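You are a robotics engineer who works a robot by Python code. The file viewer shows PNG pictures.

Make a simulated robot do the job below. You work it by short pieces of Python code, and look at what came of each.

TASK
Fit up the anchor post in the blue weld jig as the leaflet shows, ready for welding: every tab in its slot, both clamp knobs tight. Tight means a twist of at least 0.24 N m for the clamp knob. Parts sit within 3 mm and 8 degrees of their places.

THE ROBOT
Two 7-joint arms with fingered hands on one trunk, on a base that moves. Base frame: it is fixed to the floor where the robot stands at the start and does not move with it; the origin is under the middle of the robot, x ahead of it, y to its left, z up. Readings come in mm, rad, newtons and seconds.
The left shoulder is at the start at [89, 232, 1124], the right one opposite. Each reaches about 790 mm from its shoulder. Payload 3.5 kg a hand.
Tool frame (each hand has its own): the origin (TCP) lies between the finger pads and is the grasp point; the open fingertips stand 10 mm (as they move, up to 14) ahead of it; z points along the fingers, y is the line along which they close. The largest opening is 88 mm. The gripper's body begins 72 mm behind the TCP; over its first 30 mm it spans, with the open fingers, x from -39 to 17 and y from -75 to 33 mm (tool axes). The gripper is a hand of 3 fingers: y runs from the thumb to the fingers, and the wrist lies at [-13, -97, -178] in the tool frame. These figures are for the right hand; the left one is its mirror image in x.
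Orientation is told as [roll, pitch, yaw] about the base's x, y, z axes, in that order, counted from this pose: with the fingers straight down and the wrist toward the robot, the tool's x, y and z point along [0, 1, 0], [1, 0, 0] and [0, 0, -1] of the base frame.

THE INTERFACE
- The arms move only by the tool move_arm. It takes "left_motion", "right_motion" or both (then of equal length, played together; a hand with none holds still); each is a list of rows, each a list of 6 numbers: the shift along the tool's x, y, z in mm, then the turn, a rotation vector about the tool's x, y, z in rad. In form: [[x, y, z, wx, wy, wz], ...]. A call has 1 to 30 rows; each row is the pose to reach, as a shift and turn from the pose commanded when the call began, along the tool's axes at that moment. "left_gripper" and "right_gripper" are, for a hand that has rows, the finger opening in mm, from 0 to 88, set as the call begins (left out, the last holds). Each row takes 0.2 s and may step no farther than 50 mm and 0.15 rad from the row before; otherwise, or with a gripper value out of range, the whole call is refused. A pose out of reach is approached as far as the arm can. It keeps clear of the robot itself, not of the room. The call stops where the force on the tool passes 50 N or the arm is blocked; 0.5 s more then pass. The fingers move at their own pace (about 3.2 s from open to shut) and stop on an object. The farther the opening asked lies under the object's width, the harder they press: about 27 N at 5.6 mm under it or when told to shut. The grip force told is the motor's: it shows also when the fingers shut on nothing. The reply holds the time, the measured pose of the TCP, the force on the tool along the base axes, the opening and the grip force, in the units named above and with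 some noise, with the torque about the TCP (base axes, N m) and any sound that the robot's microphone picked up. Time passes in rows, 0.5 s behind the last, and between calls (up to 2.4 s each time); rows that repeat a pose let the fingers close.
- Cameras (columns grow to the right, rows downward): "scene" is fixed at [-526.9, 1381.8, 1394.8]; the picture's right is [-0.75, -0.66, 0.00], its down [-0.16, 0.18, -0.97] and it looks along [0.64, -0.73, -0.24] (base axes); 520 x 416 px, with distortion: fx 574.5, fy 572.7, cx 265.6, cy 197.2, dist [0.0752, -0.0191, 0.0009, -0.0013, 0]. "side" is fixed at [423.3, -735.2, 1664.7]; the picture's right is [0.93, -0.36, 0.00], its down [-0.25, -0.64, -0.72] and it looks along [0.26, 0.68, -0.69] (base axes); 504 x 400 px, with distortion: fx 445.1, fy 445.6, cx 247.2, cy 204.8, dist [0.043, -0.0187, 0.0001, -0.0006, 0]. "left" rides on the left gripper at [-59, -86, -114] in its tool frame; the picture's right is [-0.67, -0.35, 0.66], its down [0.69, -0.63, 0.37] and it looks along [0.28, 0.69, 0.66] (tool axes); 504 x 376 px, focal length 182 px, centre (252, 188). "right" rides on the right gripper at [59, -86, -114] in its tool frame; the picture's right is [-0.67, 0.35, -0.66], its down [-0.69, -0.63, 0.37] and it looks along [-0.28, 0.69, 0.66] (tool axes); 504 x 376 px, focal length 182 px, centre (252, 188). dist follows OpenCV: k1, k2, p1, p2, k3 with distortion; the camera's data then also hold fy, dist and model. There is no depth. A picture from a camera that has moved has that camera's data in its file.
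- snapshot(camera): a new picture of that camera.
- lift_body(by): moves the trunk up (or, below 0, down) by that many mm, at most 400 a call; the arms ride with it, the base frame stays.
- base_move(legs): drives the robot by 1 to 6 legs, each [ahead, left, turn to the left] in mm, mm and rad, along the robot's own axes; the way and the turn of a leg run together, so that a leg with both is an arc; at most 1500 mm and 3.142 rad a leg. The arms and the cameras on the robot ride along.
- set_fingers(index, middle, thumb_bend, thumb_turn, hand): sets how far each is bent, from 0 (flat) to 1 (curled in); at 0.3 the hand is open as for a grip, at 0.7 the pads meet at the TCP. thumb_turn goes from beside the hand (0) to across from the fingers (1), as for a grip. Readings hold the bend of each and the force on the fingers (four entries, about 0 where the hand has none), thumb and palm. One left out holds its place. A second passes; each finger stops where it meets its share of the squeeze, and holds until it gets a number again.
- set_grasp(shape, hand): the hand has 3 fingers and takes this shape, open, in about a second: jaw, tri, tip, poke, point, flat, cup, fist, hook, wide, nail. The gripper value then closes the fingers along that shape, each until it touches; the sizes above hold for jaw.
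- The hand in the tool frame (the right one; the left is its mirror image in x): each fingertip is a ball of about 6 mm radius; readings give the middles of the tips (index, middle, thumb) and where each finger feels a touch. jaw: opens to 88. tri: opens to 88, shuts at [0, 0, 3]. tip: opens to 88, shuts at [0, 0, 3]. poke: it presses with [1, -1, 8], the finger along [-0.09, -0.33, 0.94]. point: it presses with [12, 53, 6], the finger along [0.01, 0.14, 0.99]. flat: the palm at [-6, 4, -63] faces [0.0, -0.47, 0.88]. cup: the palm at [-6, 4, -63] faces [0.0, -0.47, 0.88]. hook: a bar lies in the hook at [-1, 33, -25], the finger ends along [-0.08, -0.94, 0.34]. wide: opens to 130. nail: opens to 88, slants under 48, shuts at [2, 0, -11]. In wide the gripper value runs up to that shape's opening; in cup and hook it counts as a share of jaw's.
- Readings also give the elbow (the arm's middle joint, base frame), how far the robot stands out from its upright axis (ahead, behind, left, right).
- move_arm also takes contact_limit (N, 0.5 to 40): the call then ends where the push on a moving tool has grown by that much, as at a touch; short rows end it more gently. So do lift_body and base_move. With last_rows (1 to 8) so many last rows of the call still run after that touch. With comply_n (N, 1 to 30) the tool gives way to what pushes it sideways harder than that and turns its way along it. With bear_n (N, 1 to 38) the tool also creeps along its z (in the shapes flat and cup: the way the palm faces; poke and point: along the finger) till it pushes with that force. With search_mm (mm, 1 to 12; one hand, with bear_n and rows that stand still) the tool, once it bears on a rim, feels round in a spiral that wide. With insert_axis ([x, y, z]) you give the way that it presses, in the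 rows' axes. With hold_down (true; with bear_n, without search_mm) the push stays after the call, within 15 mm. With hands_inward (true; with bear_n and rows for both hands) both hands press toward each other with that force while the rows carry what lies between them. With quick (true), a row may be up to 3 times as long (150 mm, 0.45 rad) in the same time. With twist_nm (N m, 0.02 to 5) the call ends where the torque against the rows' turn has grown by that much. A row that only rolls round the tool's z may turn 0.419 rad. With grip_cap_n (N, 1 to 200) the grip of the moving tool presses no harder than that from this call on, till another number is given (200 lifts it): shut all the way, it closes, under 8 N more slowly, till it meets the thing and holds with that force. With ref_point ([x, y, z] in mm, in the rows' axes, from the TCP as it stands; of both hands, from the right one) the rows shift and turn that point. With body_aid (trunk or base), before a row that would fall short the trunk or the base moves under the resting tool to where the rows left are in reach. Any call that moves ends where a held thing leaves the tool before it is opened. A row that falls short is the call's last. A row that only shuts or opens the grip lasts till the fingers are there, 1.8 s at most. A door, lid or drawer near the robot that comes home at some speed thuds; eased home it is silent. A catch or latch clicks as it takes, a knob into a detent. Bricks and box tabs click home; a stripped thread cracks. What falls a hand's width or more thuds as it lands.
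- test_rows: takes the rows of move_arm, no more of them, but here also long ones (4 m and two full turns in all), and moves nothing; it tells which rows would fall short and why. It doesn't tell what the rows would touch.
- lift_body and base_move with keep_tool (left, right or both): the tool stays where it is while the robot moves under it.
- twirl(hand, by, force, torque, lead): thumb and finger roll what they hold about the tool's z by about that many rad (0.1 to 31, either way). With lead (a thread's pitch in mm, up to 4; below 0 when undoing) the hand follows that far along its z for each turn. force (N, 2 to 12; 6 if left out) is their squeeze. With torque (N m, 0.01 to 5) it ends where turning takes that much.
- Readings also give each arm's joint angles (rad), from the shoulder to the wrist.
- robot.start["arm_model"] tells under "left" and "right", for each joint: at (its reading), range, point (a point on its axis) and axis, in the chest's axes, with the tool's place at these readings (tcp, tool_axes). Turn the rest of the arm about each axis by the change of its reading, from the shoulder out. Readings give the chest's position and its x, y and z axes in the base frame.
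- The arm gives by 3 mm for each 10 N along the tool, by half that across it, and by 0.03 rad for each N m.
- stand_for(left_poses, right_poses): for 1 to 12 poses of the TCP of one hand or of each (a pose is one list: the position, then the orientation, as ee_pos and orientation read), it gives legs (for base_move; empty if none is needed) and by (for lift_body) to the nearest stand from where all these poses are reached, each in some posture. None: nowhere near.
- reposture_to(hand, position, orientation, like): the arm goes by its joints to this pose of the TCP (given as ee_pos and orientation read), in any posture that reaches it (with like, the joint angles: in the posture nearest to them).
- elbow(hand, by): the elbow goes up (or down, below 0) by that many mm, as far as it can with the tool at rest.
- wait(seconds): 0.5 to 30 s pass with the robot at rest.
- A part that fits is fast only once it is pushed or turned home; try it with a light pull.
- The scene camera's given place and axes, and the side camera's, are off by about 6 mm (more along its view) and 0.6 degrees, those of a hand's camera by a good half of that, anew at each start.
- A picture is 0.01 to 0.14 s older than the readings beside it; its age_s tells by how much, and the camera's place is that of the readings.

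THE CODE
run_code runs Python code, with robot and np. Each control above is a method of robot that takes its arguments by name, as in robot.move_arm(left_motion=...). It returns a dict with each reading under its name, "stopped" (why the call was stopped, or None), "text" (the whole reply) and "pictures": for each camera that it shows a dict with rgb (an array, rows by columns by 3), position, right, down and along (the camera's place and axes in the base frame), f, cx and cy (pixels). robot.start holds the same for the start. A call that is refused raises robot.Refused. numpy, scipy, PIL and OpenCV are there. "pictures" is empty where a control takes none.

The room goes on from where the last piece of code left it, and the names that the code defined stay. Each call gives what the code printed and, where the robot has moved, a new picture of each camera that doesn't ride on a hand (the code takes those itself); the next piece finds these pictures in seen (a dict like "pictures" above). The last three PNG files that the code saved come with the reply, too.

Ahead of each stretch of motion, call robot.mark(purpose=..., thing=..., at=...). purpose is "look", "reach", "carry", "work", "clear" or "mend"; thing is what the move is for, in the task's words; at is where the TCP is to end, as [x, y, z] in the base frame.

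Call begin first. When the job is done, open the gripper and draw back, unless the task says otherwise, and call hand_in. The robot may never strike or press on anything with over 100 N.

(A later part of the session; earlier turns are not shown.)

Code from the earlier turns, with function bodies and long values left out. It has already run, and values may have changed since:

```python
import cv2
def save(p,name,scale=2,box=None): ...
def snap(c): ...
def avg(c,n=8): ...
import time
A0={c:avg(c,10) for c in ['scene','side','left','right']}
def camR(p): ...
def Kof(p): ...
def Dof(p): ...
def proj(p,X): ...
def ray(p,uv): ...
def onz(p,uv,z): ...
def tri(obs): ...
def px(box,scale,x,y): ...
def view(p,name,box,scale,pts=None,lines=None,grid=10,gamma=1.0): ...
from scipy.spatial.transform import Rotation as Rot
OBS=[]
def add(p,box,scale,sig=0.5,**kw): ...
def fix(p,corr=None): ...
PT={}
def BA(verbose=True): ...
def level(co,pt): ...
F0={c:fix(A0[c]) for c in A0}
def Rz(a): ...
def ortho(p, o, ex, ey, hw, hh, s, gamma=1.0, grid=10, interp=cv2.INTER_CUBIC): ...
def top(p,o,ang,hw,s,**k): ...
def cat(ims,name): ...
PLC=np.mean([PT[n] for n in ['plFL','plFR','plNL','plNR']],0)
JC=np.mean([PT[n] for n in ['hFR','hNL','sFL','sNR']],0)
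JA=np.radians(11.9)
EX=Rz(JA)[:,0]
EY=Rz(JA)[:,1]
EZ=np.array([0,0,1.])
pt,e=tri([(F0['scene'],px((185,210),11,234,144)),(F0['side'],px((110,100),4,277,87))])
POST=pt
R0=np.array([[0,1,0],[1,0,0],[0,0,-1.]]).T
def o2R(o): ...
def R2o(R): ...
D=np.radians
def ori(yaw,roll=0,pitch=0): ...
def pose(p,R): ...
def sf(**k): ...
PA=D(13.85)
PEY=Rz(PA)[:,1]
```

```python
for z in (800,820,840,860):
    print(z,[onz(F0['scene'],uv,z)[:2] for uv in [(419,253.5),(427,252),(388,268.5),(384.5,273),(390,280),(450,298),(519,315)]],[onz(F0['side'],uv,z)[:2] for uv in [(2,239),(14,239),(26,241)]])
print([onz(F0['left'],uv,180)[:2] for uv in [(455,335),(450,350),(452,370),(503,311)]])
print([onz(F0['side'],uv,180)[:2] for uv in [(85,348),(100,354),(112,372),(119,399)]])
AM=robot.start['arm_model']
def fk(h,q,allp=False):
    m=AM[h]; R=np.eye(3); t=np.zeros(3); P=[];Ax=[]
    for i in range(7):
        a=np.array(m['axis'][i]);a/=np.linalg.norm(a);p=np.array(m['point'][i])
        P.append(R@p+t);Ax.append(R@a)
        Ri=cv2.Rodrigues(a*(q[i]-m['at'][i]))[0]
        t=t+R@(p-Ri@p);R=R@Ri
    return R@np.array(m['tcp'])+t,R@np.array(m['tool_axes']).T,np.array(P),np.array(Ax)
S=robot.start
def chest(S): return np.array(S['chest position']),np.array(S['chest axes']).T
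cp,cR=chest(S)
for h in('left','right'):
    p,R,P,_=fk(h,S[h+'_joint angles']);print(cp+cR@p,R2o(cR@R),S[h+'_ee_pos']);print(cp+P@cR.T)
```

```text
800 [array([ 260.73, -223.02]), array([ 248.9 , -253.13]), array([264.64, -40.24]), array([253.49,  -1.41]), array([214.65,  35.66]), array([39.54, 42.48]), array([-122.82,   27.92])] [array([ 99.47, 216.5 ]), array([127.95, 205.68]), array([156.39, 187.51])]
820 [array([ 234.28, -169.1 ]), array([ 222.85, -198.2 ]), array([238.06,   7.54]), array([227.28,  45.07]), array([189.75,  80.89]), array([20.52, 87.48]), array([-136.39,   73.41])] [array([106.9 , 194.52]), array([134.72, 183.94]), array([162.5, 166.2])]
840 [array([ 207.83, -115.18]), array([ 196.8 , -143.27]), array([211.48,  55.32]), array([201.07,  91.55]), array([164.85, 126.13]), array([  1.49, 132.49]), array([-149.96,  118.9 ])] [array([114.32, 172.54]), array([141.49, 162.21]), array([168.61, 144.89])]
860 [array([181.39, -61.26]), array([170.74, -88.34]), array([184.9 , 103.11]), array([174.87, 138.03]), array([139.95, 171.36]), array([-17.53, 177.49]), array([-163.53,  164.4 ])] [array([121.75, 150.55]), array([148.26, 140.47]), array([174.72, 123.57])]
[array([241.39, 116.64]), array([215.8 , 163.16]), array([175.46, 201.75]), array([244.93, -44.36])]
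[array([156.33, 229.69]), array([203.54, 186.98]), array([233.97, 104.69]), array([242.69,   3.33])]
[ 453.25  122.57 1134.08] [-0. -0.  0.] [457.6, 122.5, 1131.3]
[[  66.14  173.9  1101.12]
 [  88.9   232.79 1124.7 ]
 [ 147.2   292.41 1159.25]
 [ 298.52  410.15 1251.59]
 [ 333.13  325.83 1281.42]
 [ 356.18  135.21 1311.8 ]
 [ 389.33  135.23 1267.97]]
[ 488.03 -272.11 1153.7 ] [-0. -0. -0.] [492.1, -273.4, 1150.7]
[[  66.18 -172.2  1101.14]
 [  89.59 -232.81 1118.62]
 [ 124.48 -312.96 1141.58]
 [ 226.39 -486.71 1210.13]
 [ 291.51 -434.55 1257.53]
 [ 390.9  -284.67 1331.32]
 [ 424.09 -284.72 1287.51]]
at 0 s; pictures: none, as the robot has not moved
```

```python
def uv(u,v,z=0): return u*EX+v*EY+z*EZ
def touv(p): return np.array([p@EX,p@EY,p[2]])
def J(a,b,z): return np.array([*(JC+a*EX+b*EY)[:2],z])
def rel(st,p,R):
    u,v,hd,dz=st; M=Rz(-D(hd)); return M@(np.array(p)-uv(u,v,dz)),M@R
def okat(st,h,p,R):
    r=robot.stand_for(**{h+'_poses':[pose(*rel(st,p,R))]})
    return r is not None and r.get('legs')==[] and r.get('by')==0
EYE=onz(F0['side'],px((110,100),4,655,992),887)
print(touv(EYE))
def gp(n): return PT[n]-16*EX-40*EZ
JOB=[('p1','right',PT['p1c'],ori(35)),('p2','right',PT['p2c'],ori(35)),('hFR','right',J(56,-56,868),ori(40)),('hNL','right',J(-56,56,868),ori(55)),
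('plR','right',PLC-86*PEY,ori(14,20)),('plL','left',PLC+86*PEY,ori(14,-20)),('jR','right',J(0,-86,875),ori(12,20)),('jL','left',J(0,86,875),ori(12,-20)),
('k1R','right',PT['k1']-8*EZ,ori(20)),('k1L','left',PT['k1']-8*EZ,ori(-15)),('k2','right',PT['k2']-8*EZ,ori(5)),('sFL_L','left',J(56,56,895),ori(-15)),('sFL_R','right',J(56,56,895),ori(45)),('sNR','right',J(-56,-56,895),ori(45)),
('post','left',POST-25*EZ,ori(19)),('postJ','left',J(0,0,965),ori(12)),('cap','right',PT['cap'],ori(36)),('capJ','right',J(0,0,992),ori(12)),('capJ2','right',J(0,0,992),ori(102)),
('g1+','right',gp('g1'),ori(102)),('g5+','right',gp('g5'),ori(102)),('g1-','right',gp('g1'),ori(-78)),('g5-','right',gp('g5'),ori(-78)),('g1L','left',gp('g1'),ori(-78)),('g2L','left',gp('g2'),ori(-78)),
('gN','right',J(-46,0,915),ori(102)),('gF','right',J(46,0,915),ori(102)),('gL','right',J(0,46,915),ori(12)),('gR','right',J(0,-46,915),ori(12)),('eye','right',EYE+10*EZ,ori(102))]
t0=time.time()
for st in [(110,0,12,0),(150,-30,12,-60),(190,-60,12,-60),(200,-90,12,-90)]:
    print(st,[n for n,h,p,R in JOB if not okat(st,h,p,R)],time.time()-t0)
```

```text
[ 527.75 -473.6   887.  ]
(110, 0, 12, 0) ['k1R', 'k1L', 'k2', 'cap', 'g5+', 'g1L', 'g2L', 'eye'] 8.368283033370972
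(150, -30, 12, -60) ['k1R', 'k1L', 'k2', 'cap', 'g5+', 'g1L', 'g2L'] 16.084362268447876
(190, -60, 12, -60) ['p1', 'p2', 'k1R', 'k1L', 'k2', 'cap', 'g1L', 'g2L'] 23.276530981063843
(200, -90, 12, -90) ['p1', 'p2', 'plR', 'k1R', 'k1L', 'k2', 'cap', 'g2L'] 30.759522199630737
at 0 s; pictures: scene, side
```

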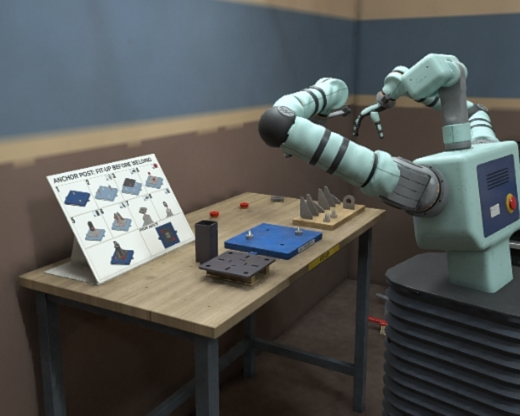

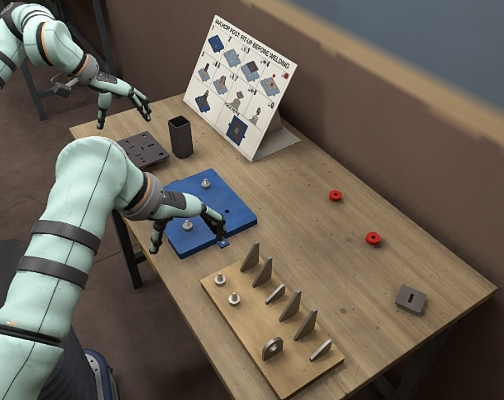

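```python
from scipy.spatial.transform import Slerp
def read(n=4):
    rs=[robot.snapshot(camera='side') for i in range(n)]
    S=dict(rs[-1])
    for k in S:
        if k.endswith(('ee_pos','_force','_torque','fingertips','joint angles','_opening','finger forces')) or k=='robot x, y, heading':
            S[k]=np.mean([r[k] for r in rs],0)
    for h in('left','right'):
        S[h+'_R']=Rot.from_matrix([o2R(r[h+'_orientation']) for r in rs]).mean().as_matrix()
    return S
def row(p0,R0_,p,R): return [float(v) for v in np.r_[R0_.T@(np.array(p)-p0),Rot.from_matrix(R0_.T@R).as_rotvec()]]
S=read()
print({k:v for k,v in robot.snapshot(camera='side').items() if k not in('pictures',)})
def test(st=None,**seq):
    k={}
    for h,L in seq.items():
        k[h+'_motion']=[row(S[h+'_ee_pos'],S[h+'_R'],*(rel(st,p,R) if st else (p,R))) for p,R in L]
    try: return robot.test_rows(**k)['text']
    except robot.Refused as e: return 'REF '+str(e)
up=lambda p,d: np.array(p)+[0,0,d]
for st in [(100,0,12,0),(125,0,12,0)]:
    print(test(st,right=[(up(PT['p1c'],50),ori(35)),(PT['p1c'],ori(35)),(up(PT['p1c'],60),ori(35)),(J(56,-56,920),ori(40)),(J(56,-56,868),ori(40)),(up(PT['p2c'],50),ori(35)),(PT['p2c'],ori(35)),(J(-56,56,920),ori(55)),(J(-56,56,868),ori(55)),(up(PLC-100*PEY,60),ori(14,20)),(PLC-80*PEY,ori(14,20)),(up(PLC-80*PEY,50),ori(14,20)),(J(0,-86,920),ori(12,20)),(J(0,-86,870),ori(12,20))]))
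    print(test(st,left=[(up(PLC+100*PEY,60),ori(14,-20)),(PLC+80*PEY,ori(14,-20)),(up(PLC+80*PEY,50),ori(14,-20)),(J(0,86,920),ori(12,-20)),(J(0,86,870),ori(12,-20))],right=[(up(PLC-100*PEY,60),ori(14,20)),(PLC-80*PEY,ori(14,20)),(up(PLC-80*PEY,50),ori(14,20)),(J(0,-86,920),ori(12,20)),(J(0,-86,870),ori(12,20))]))
print(ori(14,20))
```

```text
Traceback (most recent call last):
  File "code13", line 13, in <module>
    S=read()
  File "code13", line 10, in read
    S[h+'_R']=Rot.from_matrix([o2R(r[h+'_orientation']) for r in rs]).mean().as_matrix()
                                   ~^^^^^^^^^^^^^^^^^^
KeyError: 'left_orientation'
at 0 s; pictures: none, as the robot has not moved
```

```python
print({k:v for k,v in robot.snapshot(camera='right').items() if k not in('pictures',)})
S=dict(robot.start)
for h in('left','right'): S[h+'_R']=o2R(S[h+'_orientation']); S[h+'_ee_pos']=np.array(S[h+'_ee_pos'])
def row(p0,R0_,p,R): return [float(v) for v in np.r_[R0_.T@(np.array(p)-p0),Rot.from_matrix(R0_.T@R).as_rotvec()]]
def test(st=None,**seq):
    k={}
    for h,L in seq.items():
        k[h+'_motion']=[row(S[h+'_ee_pos'],S[h+'_R'],*(rel(st,p,R) if st else (p,R))) for p,R in L]
    try: return robot.test_rows(**k)['text']
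    except robot.Refused as e: return 'REF '+str(e)
up=lambda p,d: np.array(p)+[0,0,d]
for st in [(100,0,12,0),(125,0,12,0)]:
    print(test(st,right=[(up(PT['p1c'],50),ori(35)),(PT['p1c'],ori(35)),(up(PT['p1c'],60),ori(35)),(J(56,-56,920),ori(40)),(J(56,-56,868),ori(40)),(up(PT['p2c'],50),ori(35)),(PT['p2c'],ori(35)),(J(-56,56,920),ori(55)),(J(-56,56,868),ori(55)),(up(PLC-100*PEY,60),ori(14,20)),(PLC-80*PEY,ori(14,20)),(up(PLC-80*PEY,50),ori(14,20)),(J(0,-86,920),ori(12,20)),(J(0,-86,870),ori(12,20))]))
    print(test(st,left=[(up(PLC+100*PEY,60),ori(14,-20)),(PLC+80*PEY,ori(14,-20)),(up(PLC+80*PEY,50),ori(14,-20)),(J(0,86,920),ori(12,-20)),(J(0,86,870),ori(12,-20))],right=[(up(PLC-100*PEY,60),ori(14,20)),(PLC-80*PEY,ori(14,20)),(up(PLC-80*PEY,50),ori(14,20)),(J(0,-86,920),ori(12,20)),(J(0,-86,870),ori(12,20))]))
print(ori(14,20))
```

```text
{'stopped': None, 'text': 'taken', 'taken': ''}
every row is in reach
right fingertips at the last pose, as now bent (base frame): [[544.0, -111.0, 871.0], [545.0, -123.0, 865.0], [445.0, -116.0, 870.0]]
every row is in reach
left fingertips at the last pose, as now bent (base frame): [[544.0, 49.0, 871.0], [545.0, 62.0, 865.0], [445.0, 54.0, 870.0]]
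right fingertips at the last pose, as now bent (base frame): [[544.0, -111.0, 871.0], [545.0, -123.0, 865.0], [445.0, -116.0, 870.0]]
every row is in reach
right fingertips at the last pose, as now bent (base frame): [[519.0, -110.0, 871.0], [520.0, -123.0, 865.0], [420.0, -116.0, 870.0]]
every row is in reach
left fingertips at the last pose, as now bent (base frame): [[519.0, 49.0, 871.0], [520.0, 62.0, 865.0], [420.0, 54.0, 870.0]]
right fingertips at the last pose, as now bent (base frame): [[519.0, -110.0, 871.0], [520.0, -123.0, 865.0], [420.0, -116.0, 870.0]]
[[-0.23  0.97 -0.08]
 [ 0.91  0.24  0.33]
 [ 0.34  0.   -0.94]]
at 0 s; pictures: scene, side
```

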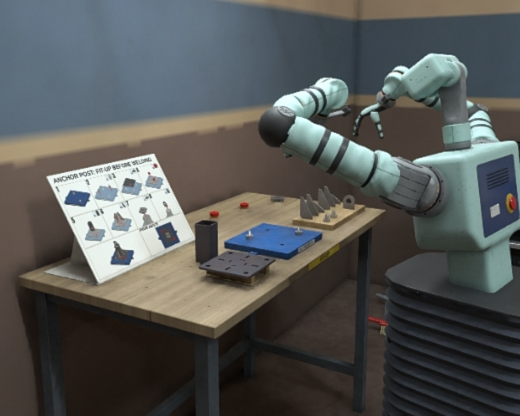

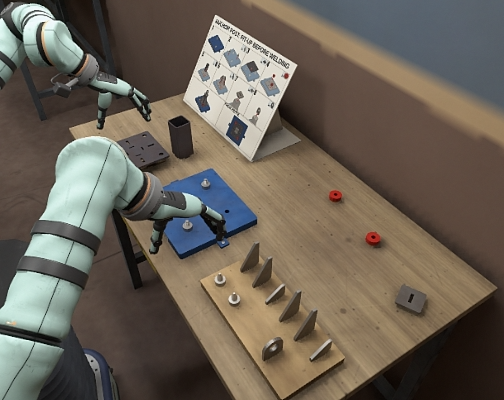

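```python
LOG=[]
CMD={}
def upd(r,show=('left','right'),extra=True):
    global S
    S=dict(r); LOG.append({k:v for k,v in r.items() if k!='pictures'})
    for h in('left','right'):
        S[h+'_R']=o2R(S[h+'_orientation']); S[h+'_ee_pos']=np.array(S[h+'_ee_pos'])
    std=set(robot.start.keys())
    print('t',r['t'],'stopped:',r['stopped'],{k:v for k,v in r.items() if k not in std})
    for h in show:
        print(' ',h,S[h+'_ee_pos'],np.degrees(S[h+'_orientation']),'F',S[h+'_force'],'T',S[h+'_torque'],'open',S[h+'_opening'],'g',S[h+'_grasp_force'])
        if extra: print('    tips',S[h+'_fingertips'],'ff',S[h+'_finger forces'],'q',S[h+'_joint angles'])
    return r
def sync(*hs):
    for h in hs or ('left','right'): CMD[h]=(S[h+'_ee_pos'].copy(),S[h+'_R'].copy())
def mark(purpose,thing,at): robot.mark(purpose=purpose,thing=thing,at=[float(v) for v in at])
def leg_to(u,v,hd):
    x,y,h=S['robot x, y, heading']; d=uv(u,v)-[x,y,0]; dh=D(hd)-h
    l=Rz(-(h+dh/2))@d
    if abs(dh)>1e-3: l=l*(dh/2)/np.sin(dh/2)
    return [float(l[0]),float(l[1]),float(dh)]
mark('reach','locating pin',PT['p1c'])
r=upd(robot.base_move(legs=[leg_to(112,0,11.9)])); sync()
print(r['text']); print(r['pictures'].keys())
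```

```text
t 1.8 stopped: None {}
  left [ 528.3  234.1 1130.9] [ 0.    0.06 11.92] F [0.1, -0.3, 0.8] T [-0.03, -0.01, -0.01] open 87.7 g 0.3
    tips [[-4.9, 49.0, 1.5], [8.7, 50.0, 3.6], [0.3, -50.0, 0.7]] ff [0.0, 0.0, 0.0, 0.0, 0.0, 0.0] q [2.035, 1.192, -1.124, 2.108, 2.161, -1.99, 2.039]
  right [ 643.6 -143.8 1150.5] [ 0.17  0.11 11.69] F [0.4, -0.6, 0.7] T [0.02, 0.04, 0.0] open 87.6 g 0.0
    tips [[5.2, 48.2, 1.7], [-8.6, 50.1, 2.9], [-0.3, -50.3, 1.3]] ff [0.1, 0.1, 0.1, 0.0, 0.1, 0.0] q [1.709, 1.532, -0.845, 1.974, -2.215, 1.904, -2.873]
t: 1.8
left_ee_pos: [528.3, 234.1, 1130.9]
left_orientation: [0.0, 0.001, 0.208]
left_force: [0.1, -0.3, 0.8]
left_torque: [-0.03, -0.01, -0.01]
left_opening: 87.7
left_grasp_force: 0.3
left_shape: jaw
left_bend: [0.3, 0.3, 0.3, 0.97]
left_finger forces: [0.0, 0.0, 0.0, 0.0, 0.0, 0.0]
left_fingertips: [[-4.9, 49.0, 1.5], [8.7, 50.0, 3.6], [0.3, -50.0, 0.7]]
left_joint angles: [2.035, 1.192, -1.124, 2.108, 2.161, -1.99, 2.039]
left_elbow: [316.2, 483.4, 1251.6]
right_ee_pos: [643.6, -143.8, 1150.5]
right_orientation: [0.003, 0.002, 0.204]
right_force: [0.4, -0.6, 0.7]
right_torque: [0.02, 0.04, 0.0]
right_opening: 87.6
right_grasp_force: 0.0
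right_shape: jaw
right_bend: [0.3, 0.3, 0.3, 0.97]
right_finger forces: [0.1, 0.1, 0.1, 0.0, 0.1, 0.0]
right_fingertips: [[5.2, 48.2, 1.7], [-8.6, 50.1, 2.9], [-0.3, -50.3, 1.3]]
right_joint angles: [1.709, 1.532, -0.845, 1.974, -2.215, 1.904, -2.873]
right_elbow: [427.3, -408.9, 1209.9]
trunk travel left (down, up): [-186.0, 268.0]
robot x, y, heading: [107.6, 21.3, 0.208]
stands out: [556.0, 260.0, 472.0, 554.0]
chest position: [136.9, 27.9, 1106.6]
chest axes: [[0.9606, 0.2002, -0.1929], [-0.204, 0.979, 0.0003], [0.1889, 0.039, 0.9812]]
dict_keys([])
at 2 s; pictures: scene, side
```

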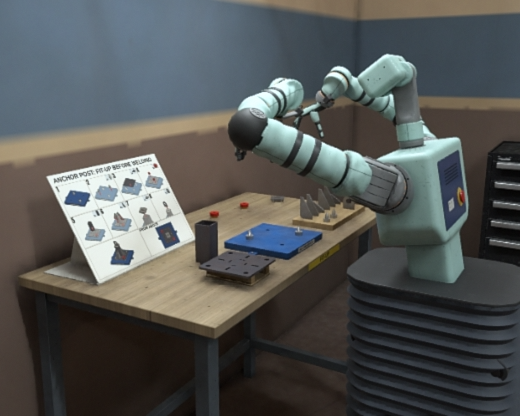

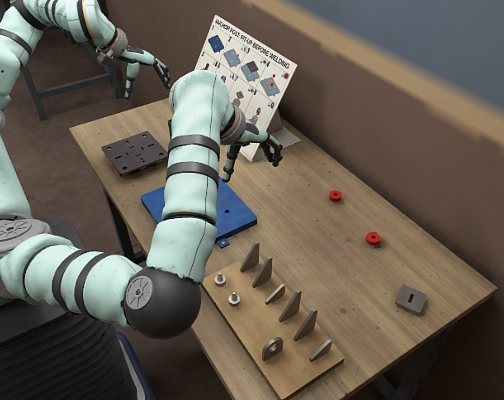

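```python
def pic(c,n=6):
    p=avg(c,n);p['cam']=c
    if c in('left','right'): p['tcp']=S[c+'_ee_pos'].copy();p['R']=S[c+'_R'].copy();p['tips']=np.array(S[c+'_fingertips'])
    return p
A1={c:pic(c) for c in ['left','right','side']}
ps=[snap('right') for i in range(4)];print([p['position'] for p in ps],[p['along']*1000 for p in ps])
allp=np.array(list(PT.values()))
view(fix(A1['left']),'a.png',(0,0,504,376),3,pts=allp,grid=20)
view(fix(A1['right']),'b.png',(0,0,504,376),3,pts=allp,grid=20)
```

```text
[array([ 547.2, -104.1, 1265.1]), array([ 547.2, -104.1, 1265.1]), array([ 547.2, -104.1, 1265.1]), array([ 547.2, -104.1, 1265.1])] [array([ 737. , -136.5, -662. ]), array([ 737. , -136.5, -662. ]), array([ 737. , -136.5, -662. ]), array([ 737. , -136.5, -662. ])]
at 2 s; pictures: a.png, b.png
```

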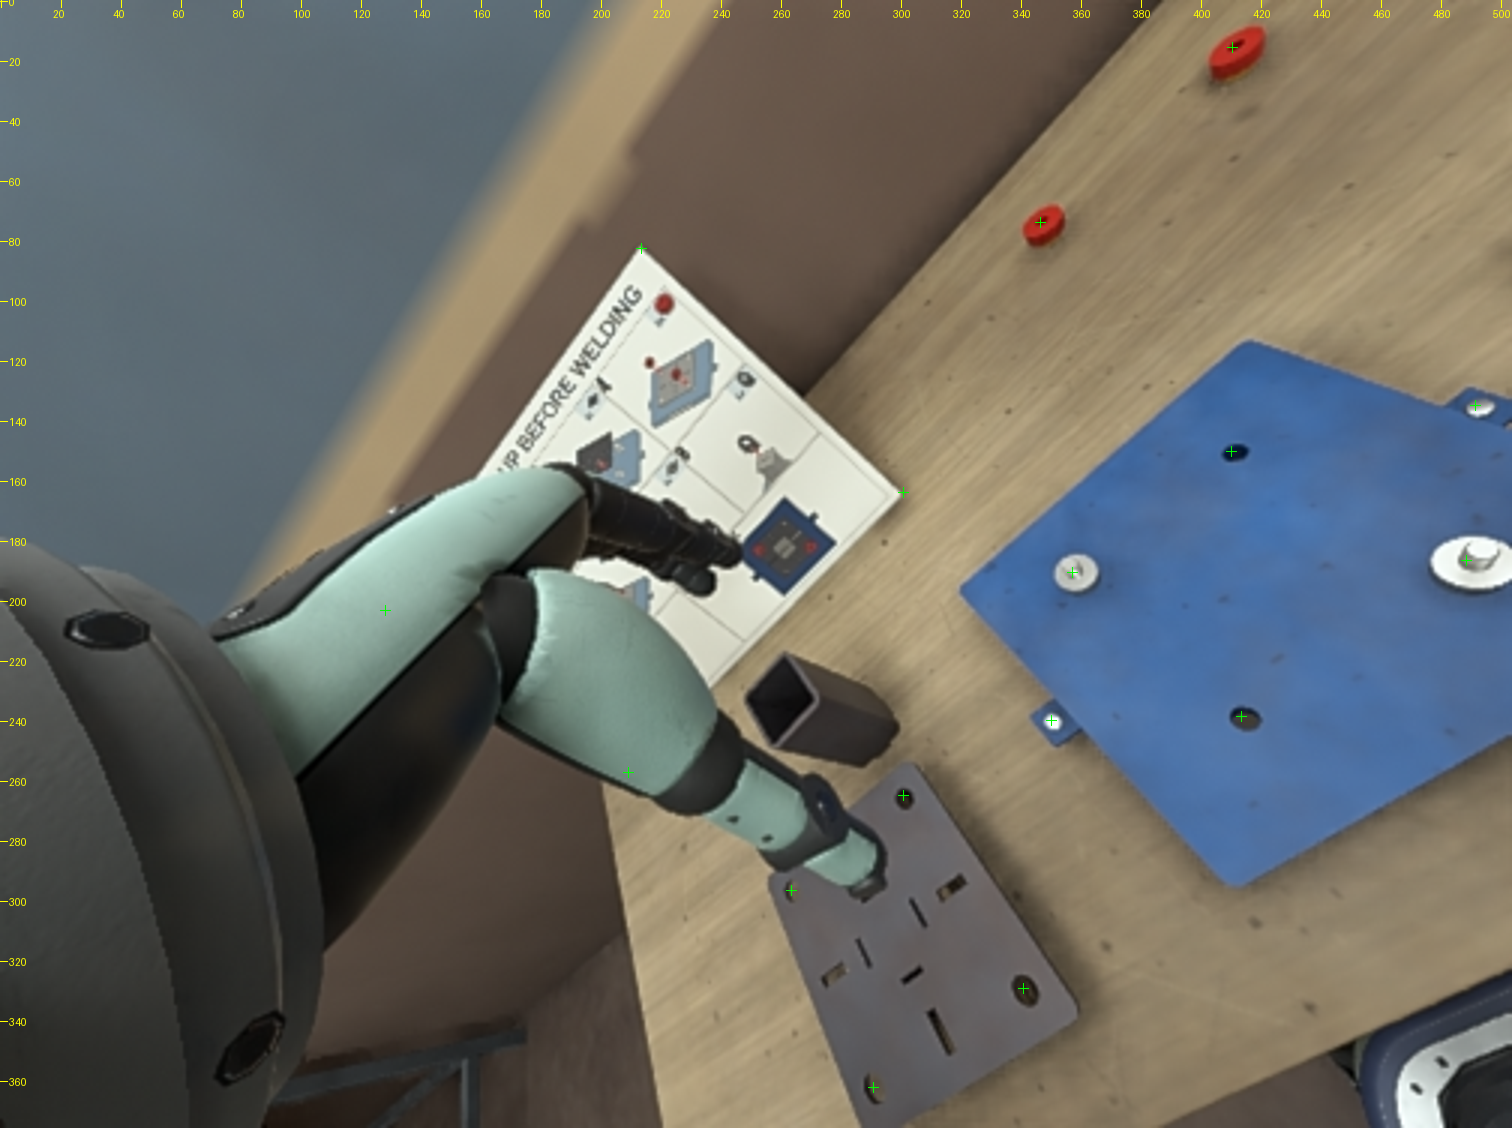

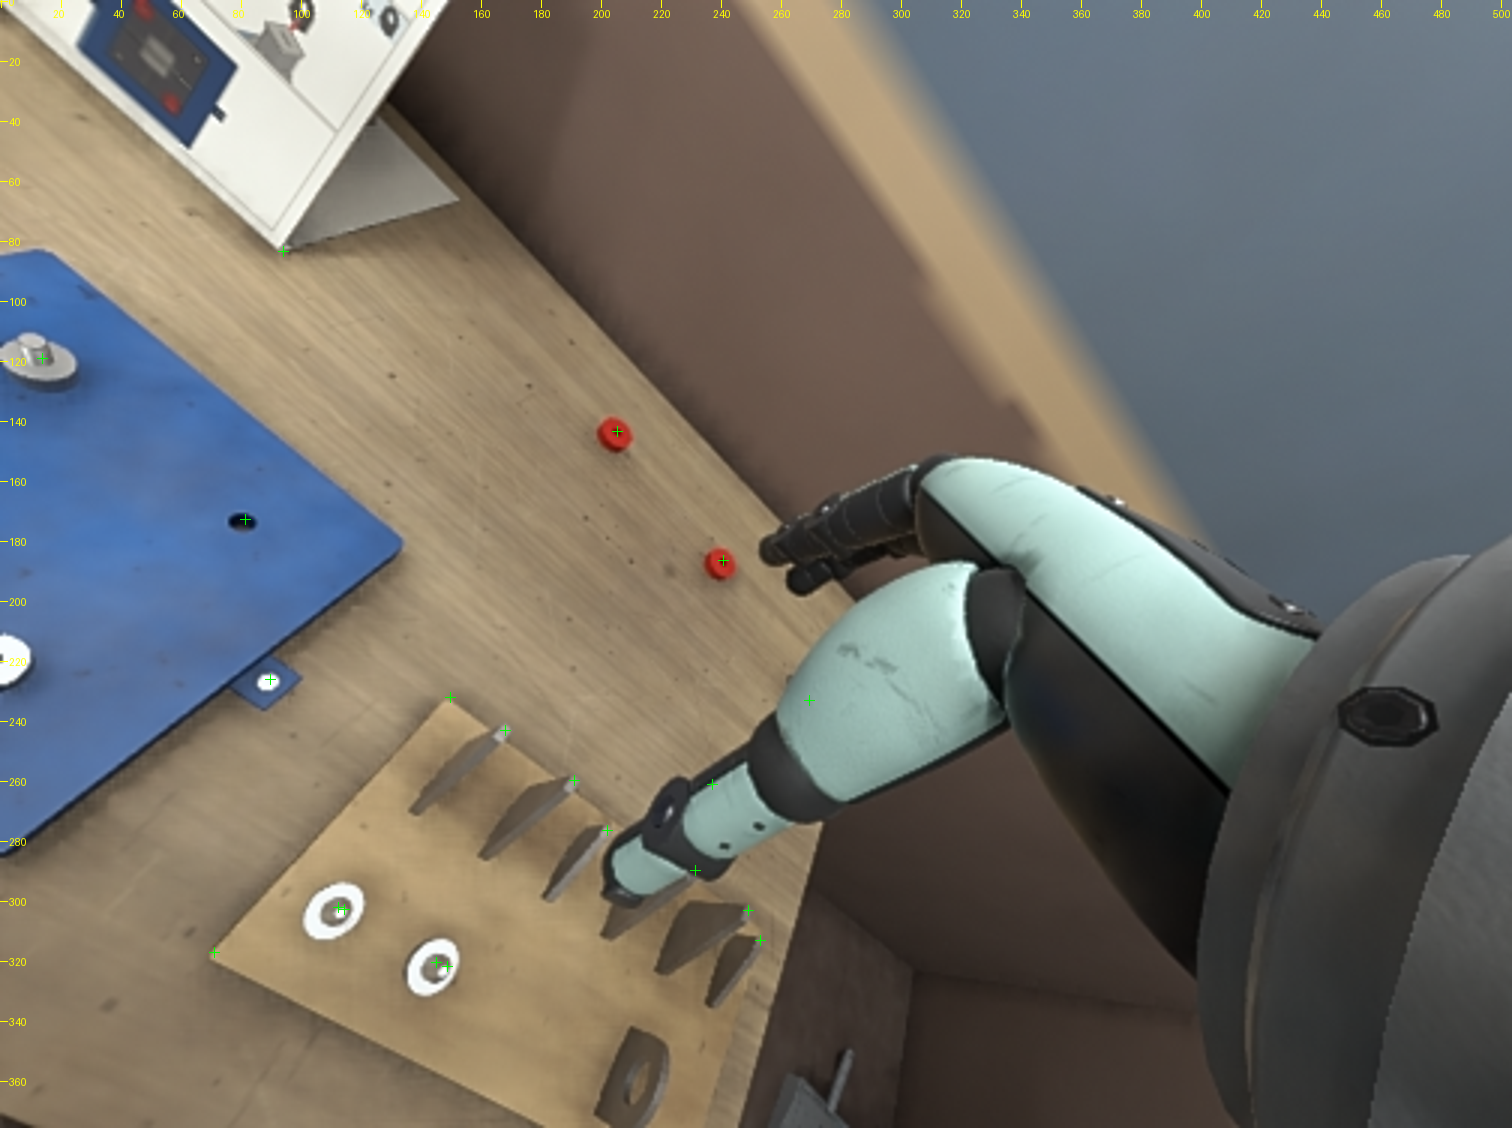

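```python
from scipy.ndimage import map_coordinates, gaussian_filter
from scipy.optimize import minimize
def circ(c,r,n=48,a0=0,a1=2*np.pi):
    a=np.linspace(a0,a1,n); return np.array(c)+r*np.c_[np.cos(a),np.sin(a),0*a]
def grads(p,s=0.7):
    key='G%.2f'%s
    if key not in p:
        im=np.sqrt(p['rgb'].astype(float)*255)
        p[key]=([gaussian_filter(im[...,k],s,order=(0,1)) for k in range(3)],[gaussian_filter(im[...,k],s,order=(1,0)) for k in range(3)])
    return p[key]
def escore(p,U,N,s=0.7):
    gx,gy=grads(p,s);c=[U[:,1],U[:,0]]
    v=sum((map_coordinates(gx[k],c,order=3,prefilter=False)*N[:,0]+map_coordinates(gy[k],c,order=3,prefilter=False)*N[:,1])**2 for k in range(3))
    return np.mean((v+.5)**.35)
def curveUN(q,X):
    U=proj(q,X);T=np.gradient(U,axis=0);T/=np.linalg.norm(T,axis=1)[:,None]+1e-9
    return U,np.c_[-T[:,1],T[:,0]]
def findcirc(p,c,r,rng=3):
    q=fix(p);U,N=curveUN(q,circ(c,r))
    g=np.arange(-rng,rng+.1,.5)
    best=max(((escore(p,U+[a,b],N),a,b) for a in g for b in g))
    s=minimize(lambda d:-escore(p,U+d,N),best[1:],method='Nelder-Mead',options=dict(xatol=.01,fatol=1e-5,initial_simplex=np.array(best[1:])+np.array([[0,0],[.3,0],[0,.3]])))
    return proj(q,c)[0]+s.x,s.x,-s.fun
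for n,rs in [('hFR',[4.5,5,5.5,6,6.5]),('p1c',[11,11.5,12,12.5,13]),('sNR',[12,12.5,13,13.5])]:
    print(n,[(r,round(findcirc(A0['right'],PT[n],r)[2],2),round(findcirc(A0['left'],PT[n],r)[2],2)) for r in rs])
RAD=dict(hFR=5.5,hNL=5.5,p1c=12,p2c=12,sNR=13,sFL=13,plFL=6.5,plFR=6.5,plNL=6.5,plNR=6.5)
def auto(p,names,rng=3,sig=.3):
    global OBS
    for n in names:
        u,d,s=findcirc(p,PT[n],RAD[n],rng);print(p['cam'],n,d,round(s,1))
        OBS[:]=[o for o in OBS if not(o[0] is p and o[1]==n)]+[(p,n,u,sig)]
auto(A0['left'],['hFR','hNL','p1c','p2c','sNR','sFL','plNR']);auto(A0['right'],['hFR','p1c','p2c','sNR'])
auto(A1['left'],['hFR','hNL','sNR','sFL','plNR','plFR']);auto(A1['right'],['hFR','p1c','p2c','sFL'])
def leaf(p,box,s):
    q=fix(p);a=PT['lf0'];ex=PT['lf1']-a;ey=PT['lf0']-PT['lf3'];W=np.linalg.norm(ex);H=np.linalg.norm(ey)
    o=a+ex*(box[0]+box[2])/2-ey*(box[1]+box[3])/2
    return ortho(q,o,ex/W,ey/H,W*(box[2]-box[0])/2,H*(box[3]-box[1])/2,s,gamma=.6,grid=0,interp=cv2.INTER_LANCZOS4)
cat([leaf(A1[c],(.55,.38,1,1),4.5) for c in('left','right')],'a.png')
```

```text
hFR [(4.5, np.float64(19.12), np.float64(17.45)), (5, np.float64(19.61), np.float64(17.35)), (5.5, np.float64(19.31), np.float64(16.89)), (6, np.float64(18.23), np.float64(16.13)), (6.5, np.float64(16.47), np.float64(15.08))]
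p1c [(11, np.float64(12.26), np.float64(7.7)), (11.5, np.float64(12.02), np.float64(8.08)), (12, np.float64(13.01), np.float64(8.3)), (12.5, np.float64(13.17), np.float64(8.22)), (13, np.float64(12.52), np.float64(7.82))]
sNR [(12, np.float64(14.61), np.float64(17.57)), (12.5, np.float64(15.2), np.float64(18.15)), (13, np.float64(14.35), np.float64(17.83)), (13.5, np.float64(12.52), np.float64(16.66))]
left hFR [-0.13  0.13] 16.9
left hNL [-0.08 -0.04] 18.7
left p1c [-0.37 -0.1 ] 8.3
left p2c [-0.22  0.02] 6.9
left sNR [-0.11 -0.29] 17.8
left sFL [-0.66 -0.35] 11.9
left plNR [-0.09 -0.03] 17.4
right hFR [0.12 0.2 ] 19.3
right p1c [ 0.11 -0.37] 13.0
right p2c [ 0.11 -0.1 ] 12.1
right sNR [ 0.14 -0.5 ] 14.4
left hFR [1.21 0.43] 17.8
left hNL [0.92 0.34] 13.9
left sNR [2.92 0.51] 14.9
left sFL [ 0.76 -0.1 ] 15.3
left plNR [0.41 0.48] 15.0
left plFR [0.31 0.89] 16.2
right hFR [-1.23  0.62] 18.9
right p1c [-1.23  0.92] 15.4
right p2c [-1.19  1.24] 16.7
right sFL [-1.59 -0.08] 11.9
at 2 s; pictures: a.png
```

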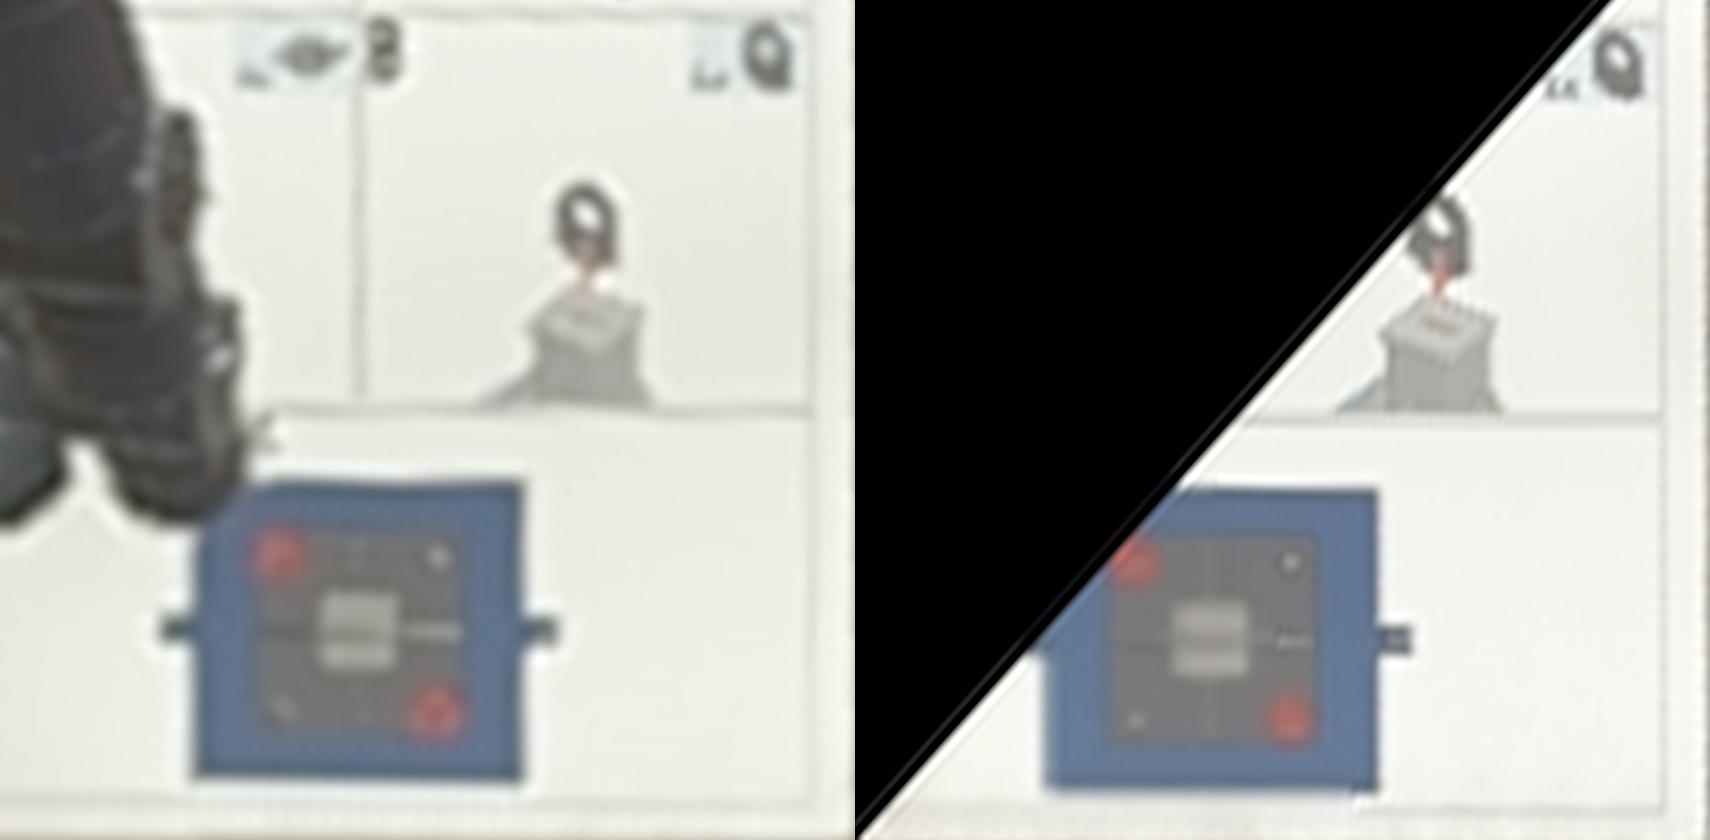

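```python
RAD.update(hFR=5.2,hNL=5.2,sNR=12.5,sFL=12.5)
def dense(p0,R0_,wps,blend=40):
    # wps: list of (p,R); rounded polyline, sampled densely
    P=[np.array(p0,float)]+[np.array(w[0],float) for w in wps]; Rs=[R0_]+[w[1] for w in wps]
    L=[max(np.linalg.norm(P[i+1]-P[i]),300*Rot.from_matrix(Rs[i].T@Rs[i+1]).magnitude(),1e-3) for i in range(len(wps))]
    s=np.r_[0,np.cumsum(L)]; t=np.linspace(0,s[-1],600)
    X=np.c_[[np.interp(t,s,[p[k] for p in P]) for k in range(3)]].T
    for i in range(1,len(P)-1):
        b=min(blend,L[i-1]/2,L[i]/2); m=np.abs(t-s[i])<b; w=((t[m]-s[i]+b)/(2*b))[:,None]
        A=P[i]+(P[i-1]-P[i])*b/L[i-1];B=P[i]+(P[i+1]-P[i])*b/L[i]
        X[m]=(1-w)**2*A+2*w*(1-w)*P[i]+w*w*B
    return t,X,Slerp(s,Rot.from_matrix(Rs))
def plan(step=36,blend=40,n=None,**seq):
    dn={h:dense(*CMD[h],w,blend) for h,w in seq.items()}
    Lm=max(d[0][-1] for d in dn.values())
    if n is None: n=max(2,int(np.ceil(Lm/step+1.6)))
    v=np.minimum(1,np.minimum(np.arange(n)+.7,n-np.arange(n)-.3)/2.); f=np.cumsum(v)/v.sum(); f[-1]=1
    out={}
    for h,(t,X,sl) in dn.items():
        out[h]=[(np.array([np.interp(a*t[-1],t,X[:,k]) for k in range(3)]),sl(min(a*t[-1],sl.times[-1])).as_matrix()) for a in f]
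    return out
def go(step=36,blend=40,n=None,hold=0,chk=True,dry=False,**kw):
    seq={h:kw.pop(h) for h in('left','right') if h in kw}
    pl=plan(step,blend,n,**seq)
    k={h+'_motion':[row(*CMD[h],p,R) for p,R in L+[L[-1]]*hold] for h,L in pl.items()}
    if chk or dry:
        tx=robot.test_rows(**k)['text']
        if dry or not tx.startswith('every row is in reach'):
            print(len(list(k.values())[0]),'rows',tx)
            if dry: return
            raise RuntimeError('not in reach')
    r=robot.move_arm(**k,**kw); upd(r,show=list(seq))
    for h in seq: print('   err',h,S[h+'_ee_pos']-pl[h][-1][0],np.degrees(Rot.from_matrix(S[h+'_R']@pl[h][-1][1].T).as_rotvec()))
    sync(*seq)
    return r
mark('reach','locating pin',PT['p1c'])
r=go(right=[(up(PT['p1c'],48),ori(35))],right_gripper=44)
print(r['pictures'].keys())
A2=pic('right')
view(fix(A2),'a.png',(0,0,504,376),3,pts=allp,grid=20)
```

```text
t 4.6 stopped: None {"right joints allow a turn about the tool's z of": [6.283, -0.175]}
  right [ 569.2 -157.7  919.3] [ 0.   -0.06 34.95] F [-0.5, 0.0, -0.5] T [-0.01, 0.02, 0.03] open 42.8 g 0.0
    tips [[5.2, 27.5, 4.8], [-8.6, 27.5, 3.7], [0.0, -29.4, 3.0]] ff [0.1, 0.1, 0.0, 0.1, 0.1, 0.1] q [0.962, 1.808, -0.883, 2.431, -2.201, 0.901, -2.602]
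   err right [-0.91 -0.33 -0.78] [ 0.03 -0.05 -0.05]
dict_keys([])
at 5 s; pictures: scene, side, a.png
```

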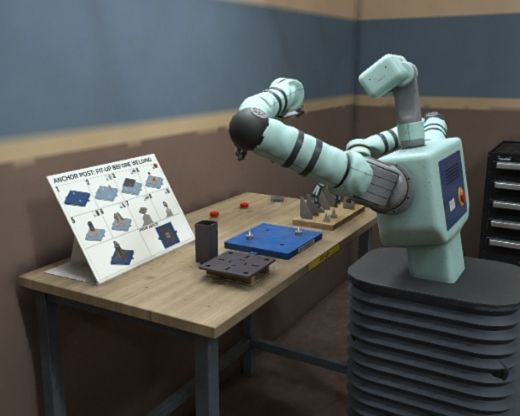

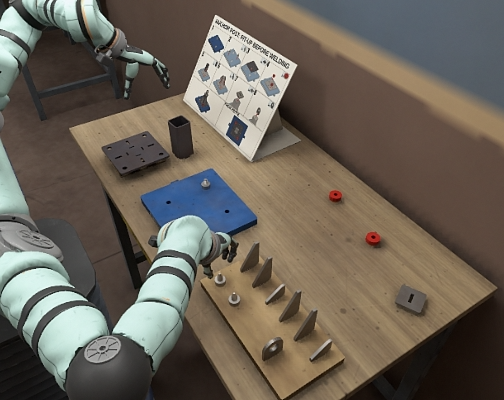

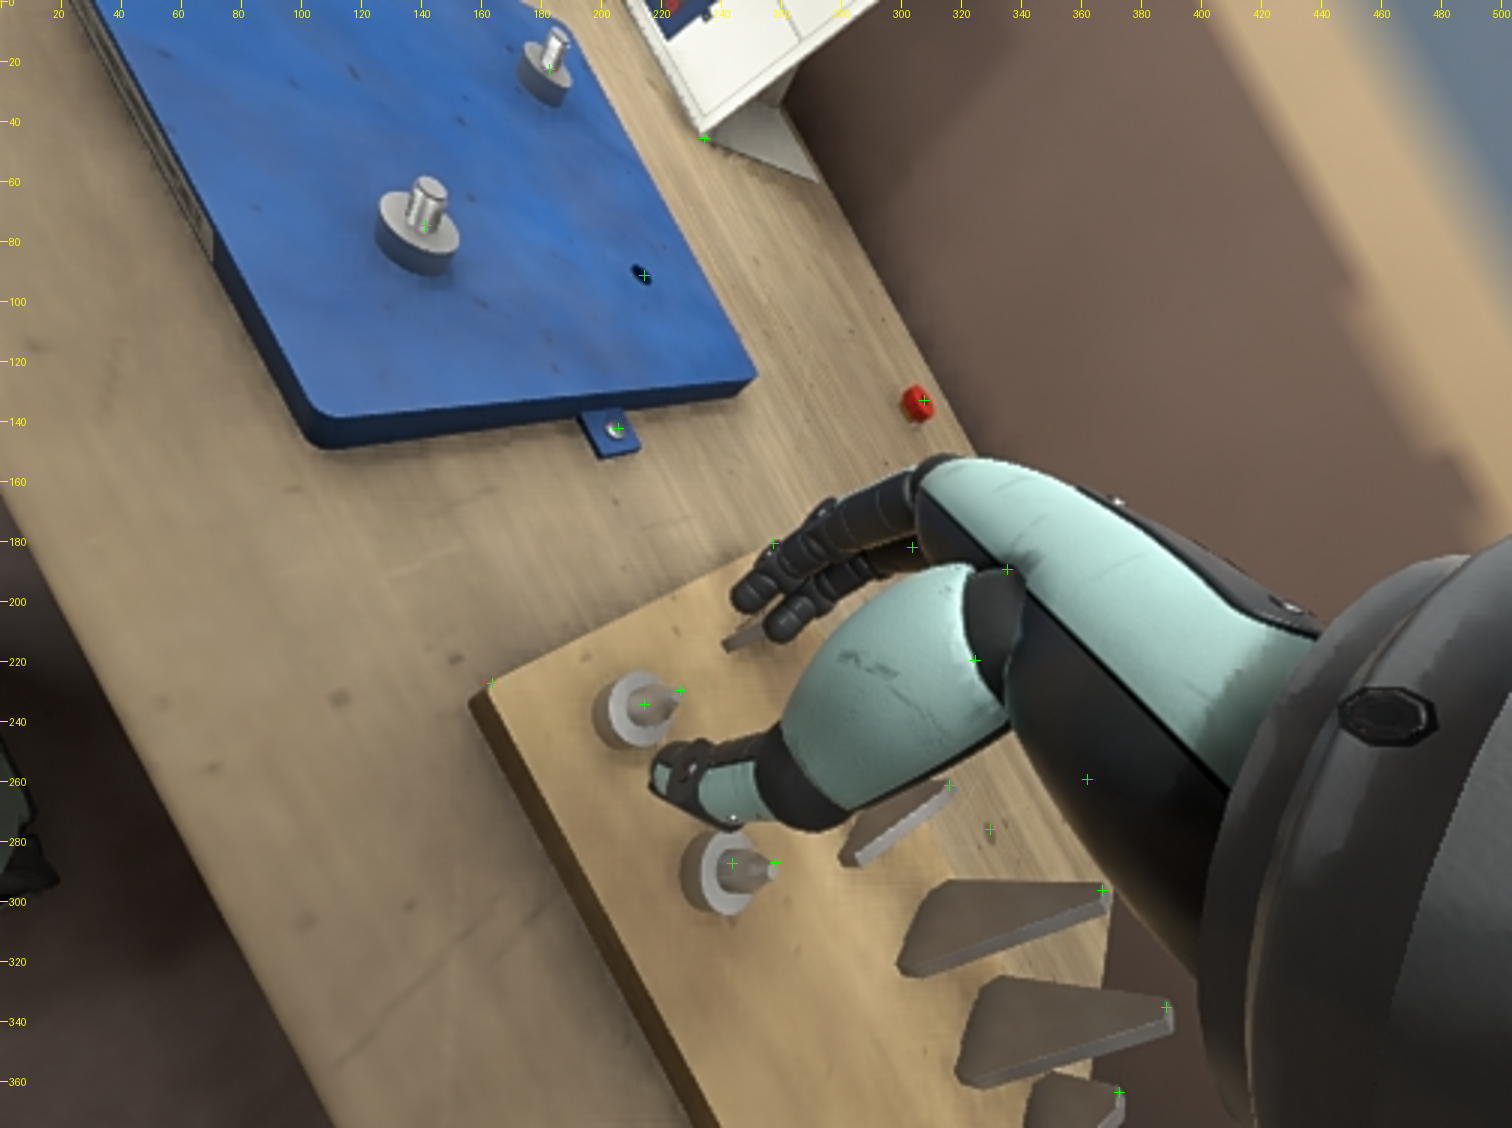

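```python
auto(A2,['hFR','p1c','p2c','sNR','sFL'],rng=4)
def tipw(p): return p['tcp']+p['tips']@p['R'].T
def ball(q,c,r=6):
    d=c-q['position'];d/=np.linalg.norm(d);a=np.cross(d,[0,0,1.]);a/=np.linalg.norm(a);b=np.cross(d,a);t=np.linspace(0,2*np.pi,40)[:,None]
    return c+r*(np.cos(t)*a+np.sin(t)*b)
q=fix(A2)
view(q,'a.png',(185,180,295,310),9,gamma=.6,lines=[ball(q,c) for c in tipw(A2)])
view(A2,'b.png',(110,0,260,160),7,gamma=.8)
view(A2,'c.png',(270,250,410,376),8,gamma=.8)
```

```text
right hFR [-1.21 -0.24] 18.9
right p1c [-1.11  1.12] 7.9
right p2c [-0.91  2.3 ] 9.1
right sNR [-1.62 -1.24] 12.5
right sFL [-0.57 -1.83] 10.8
at 5 s; pictures: a.png, b.png, c.png
```

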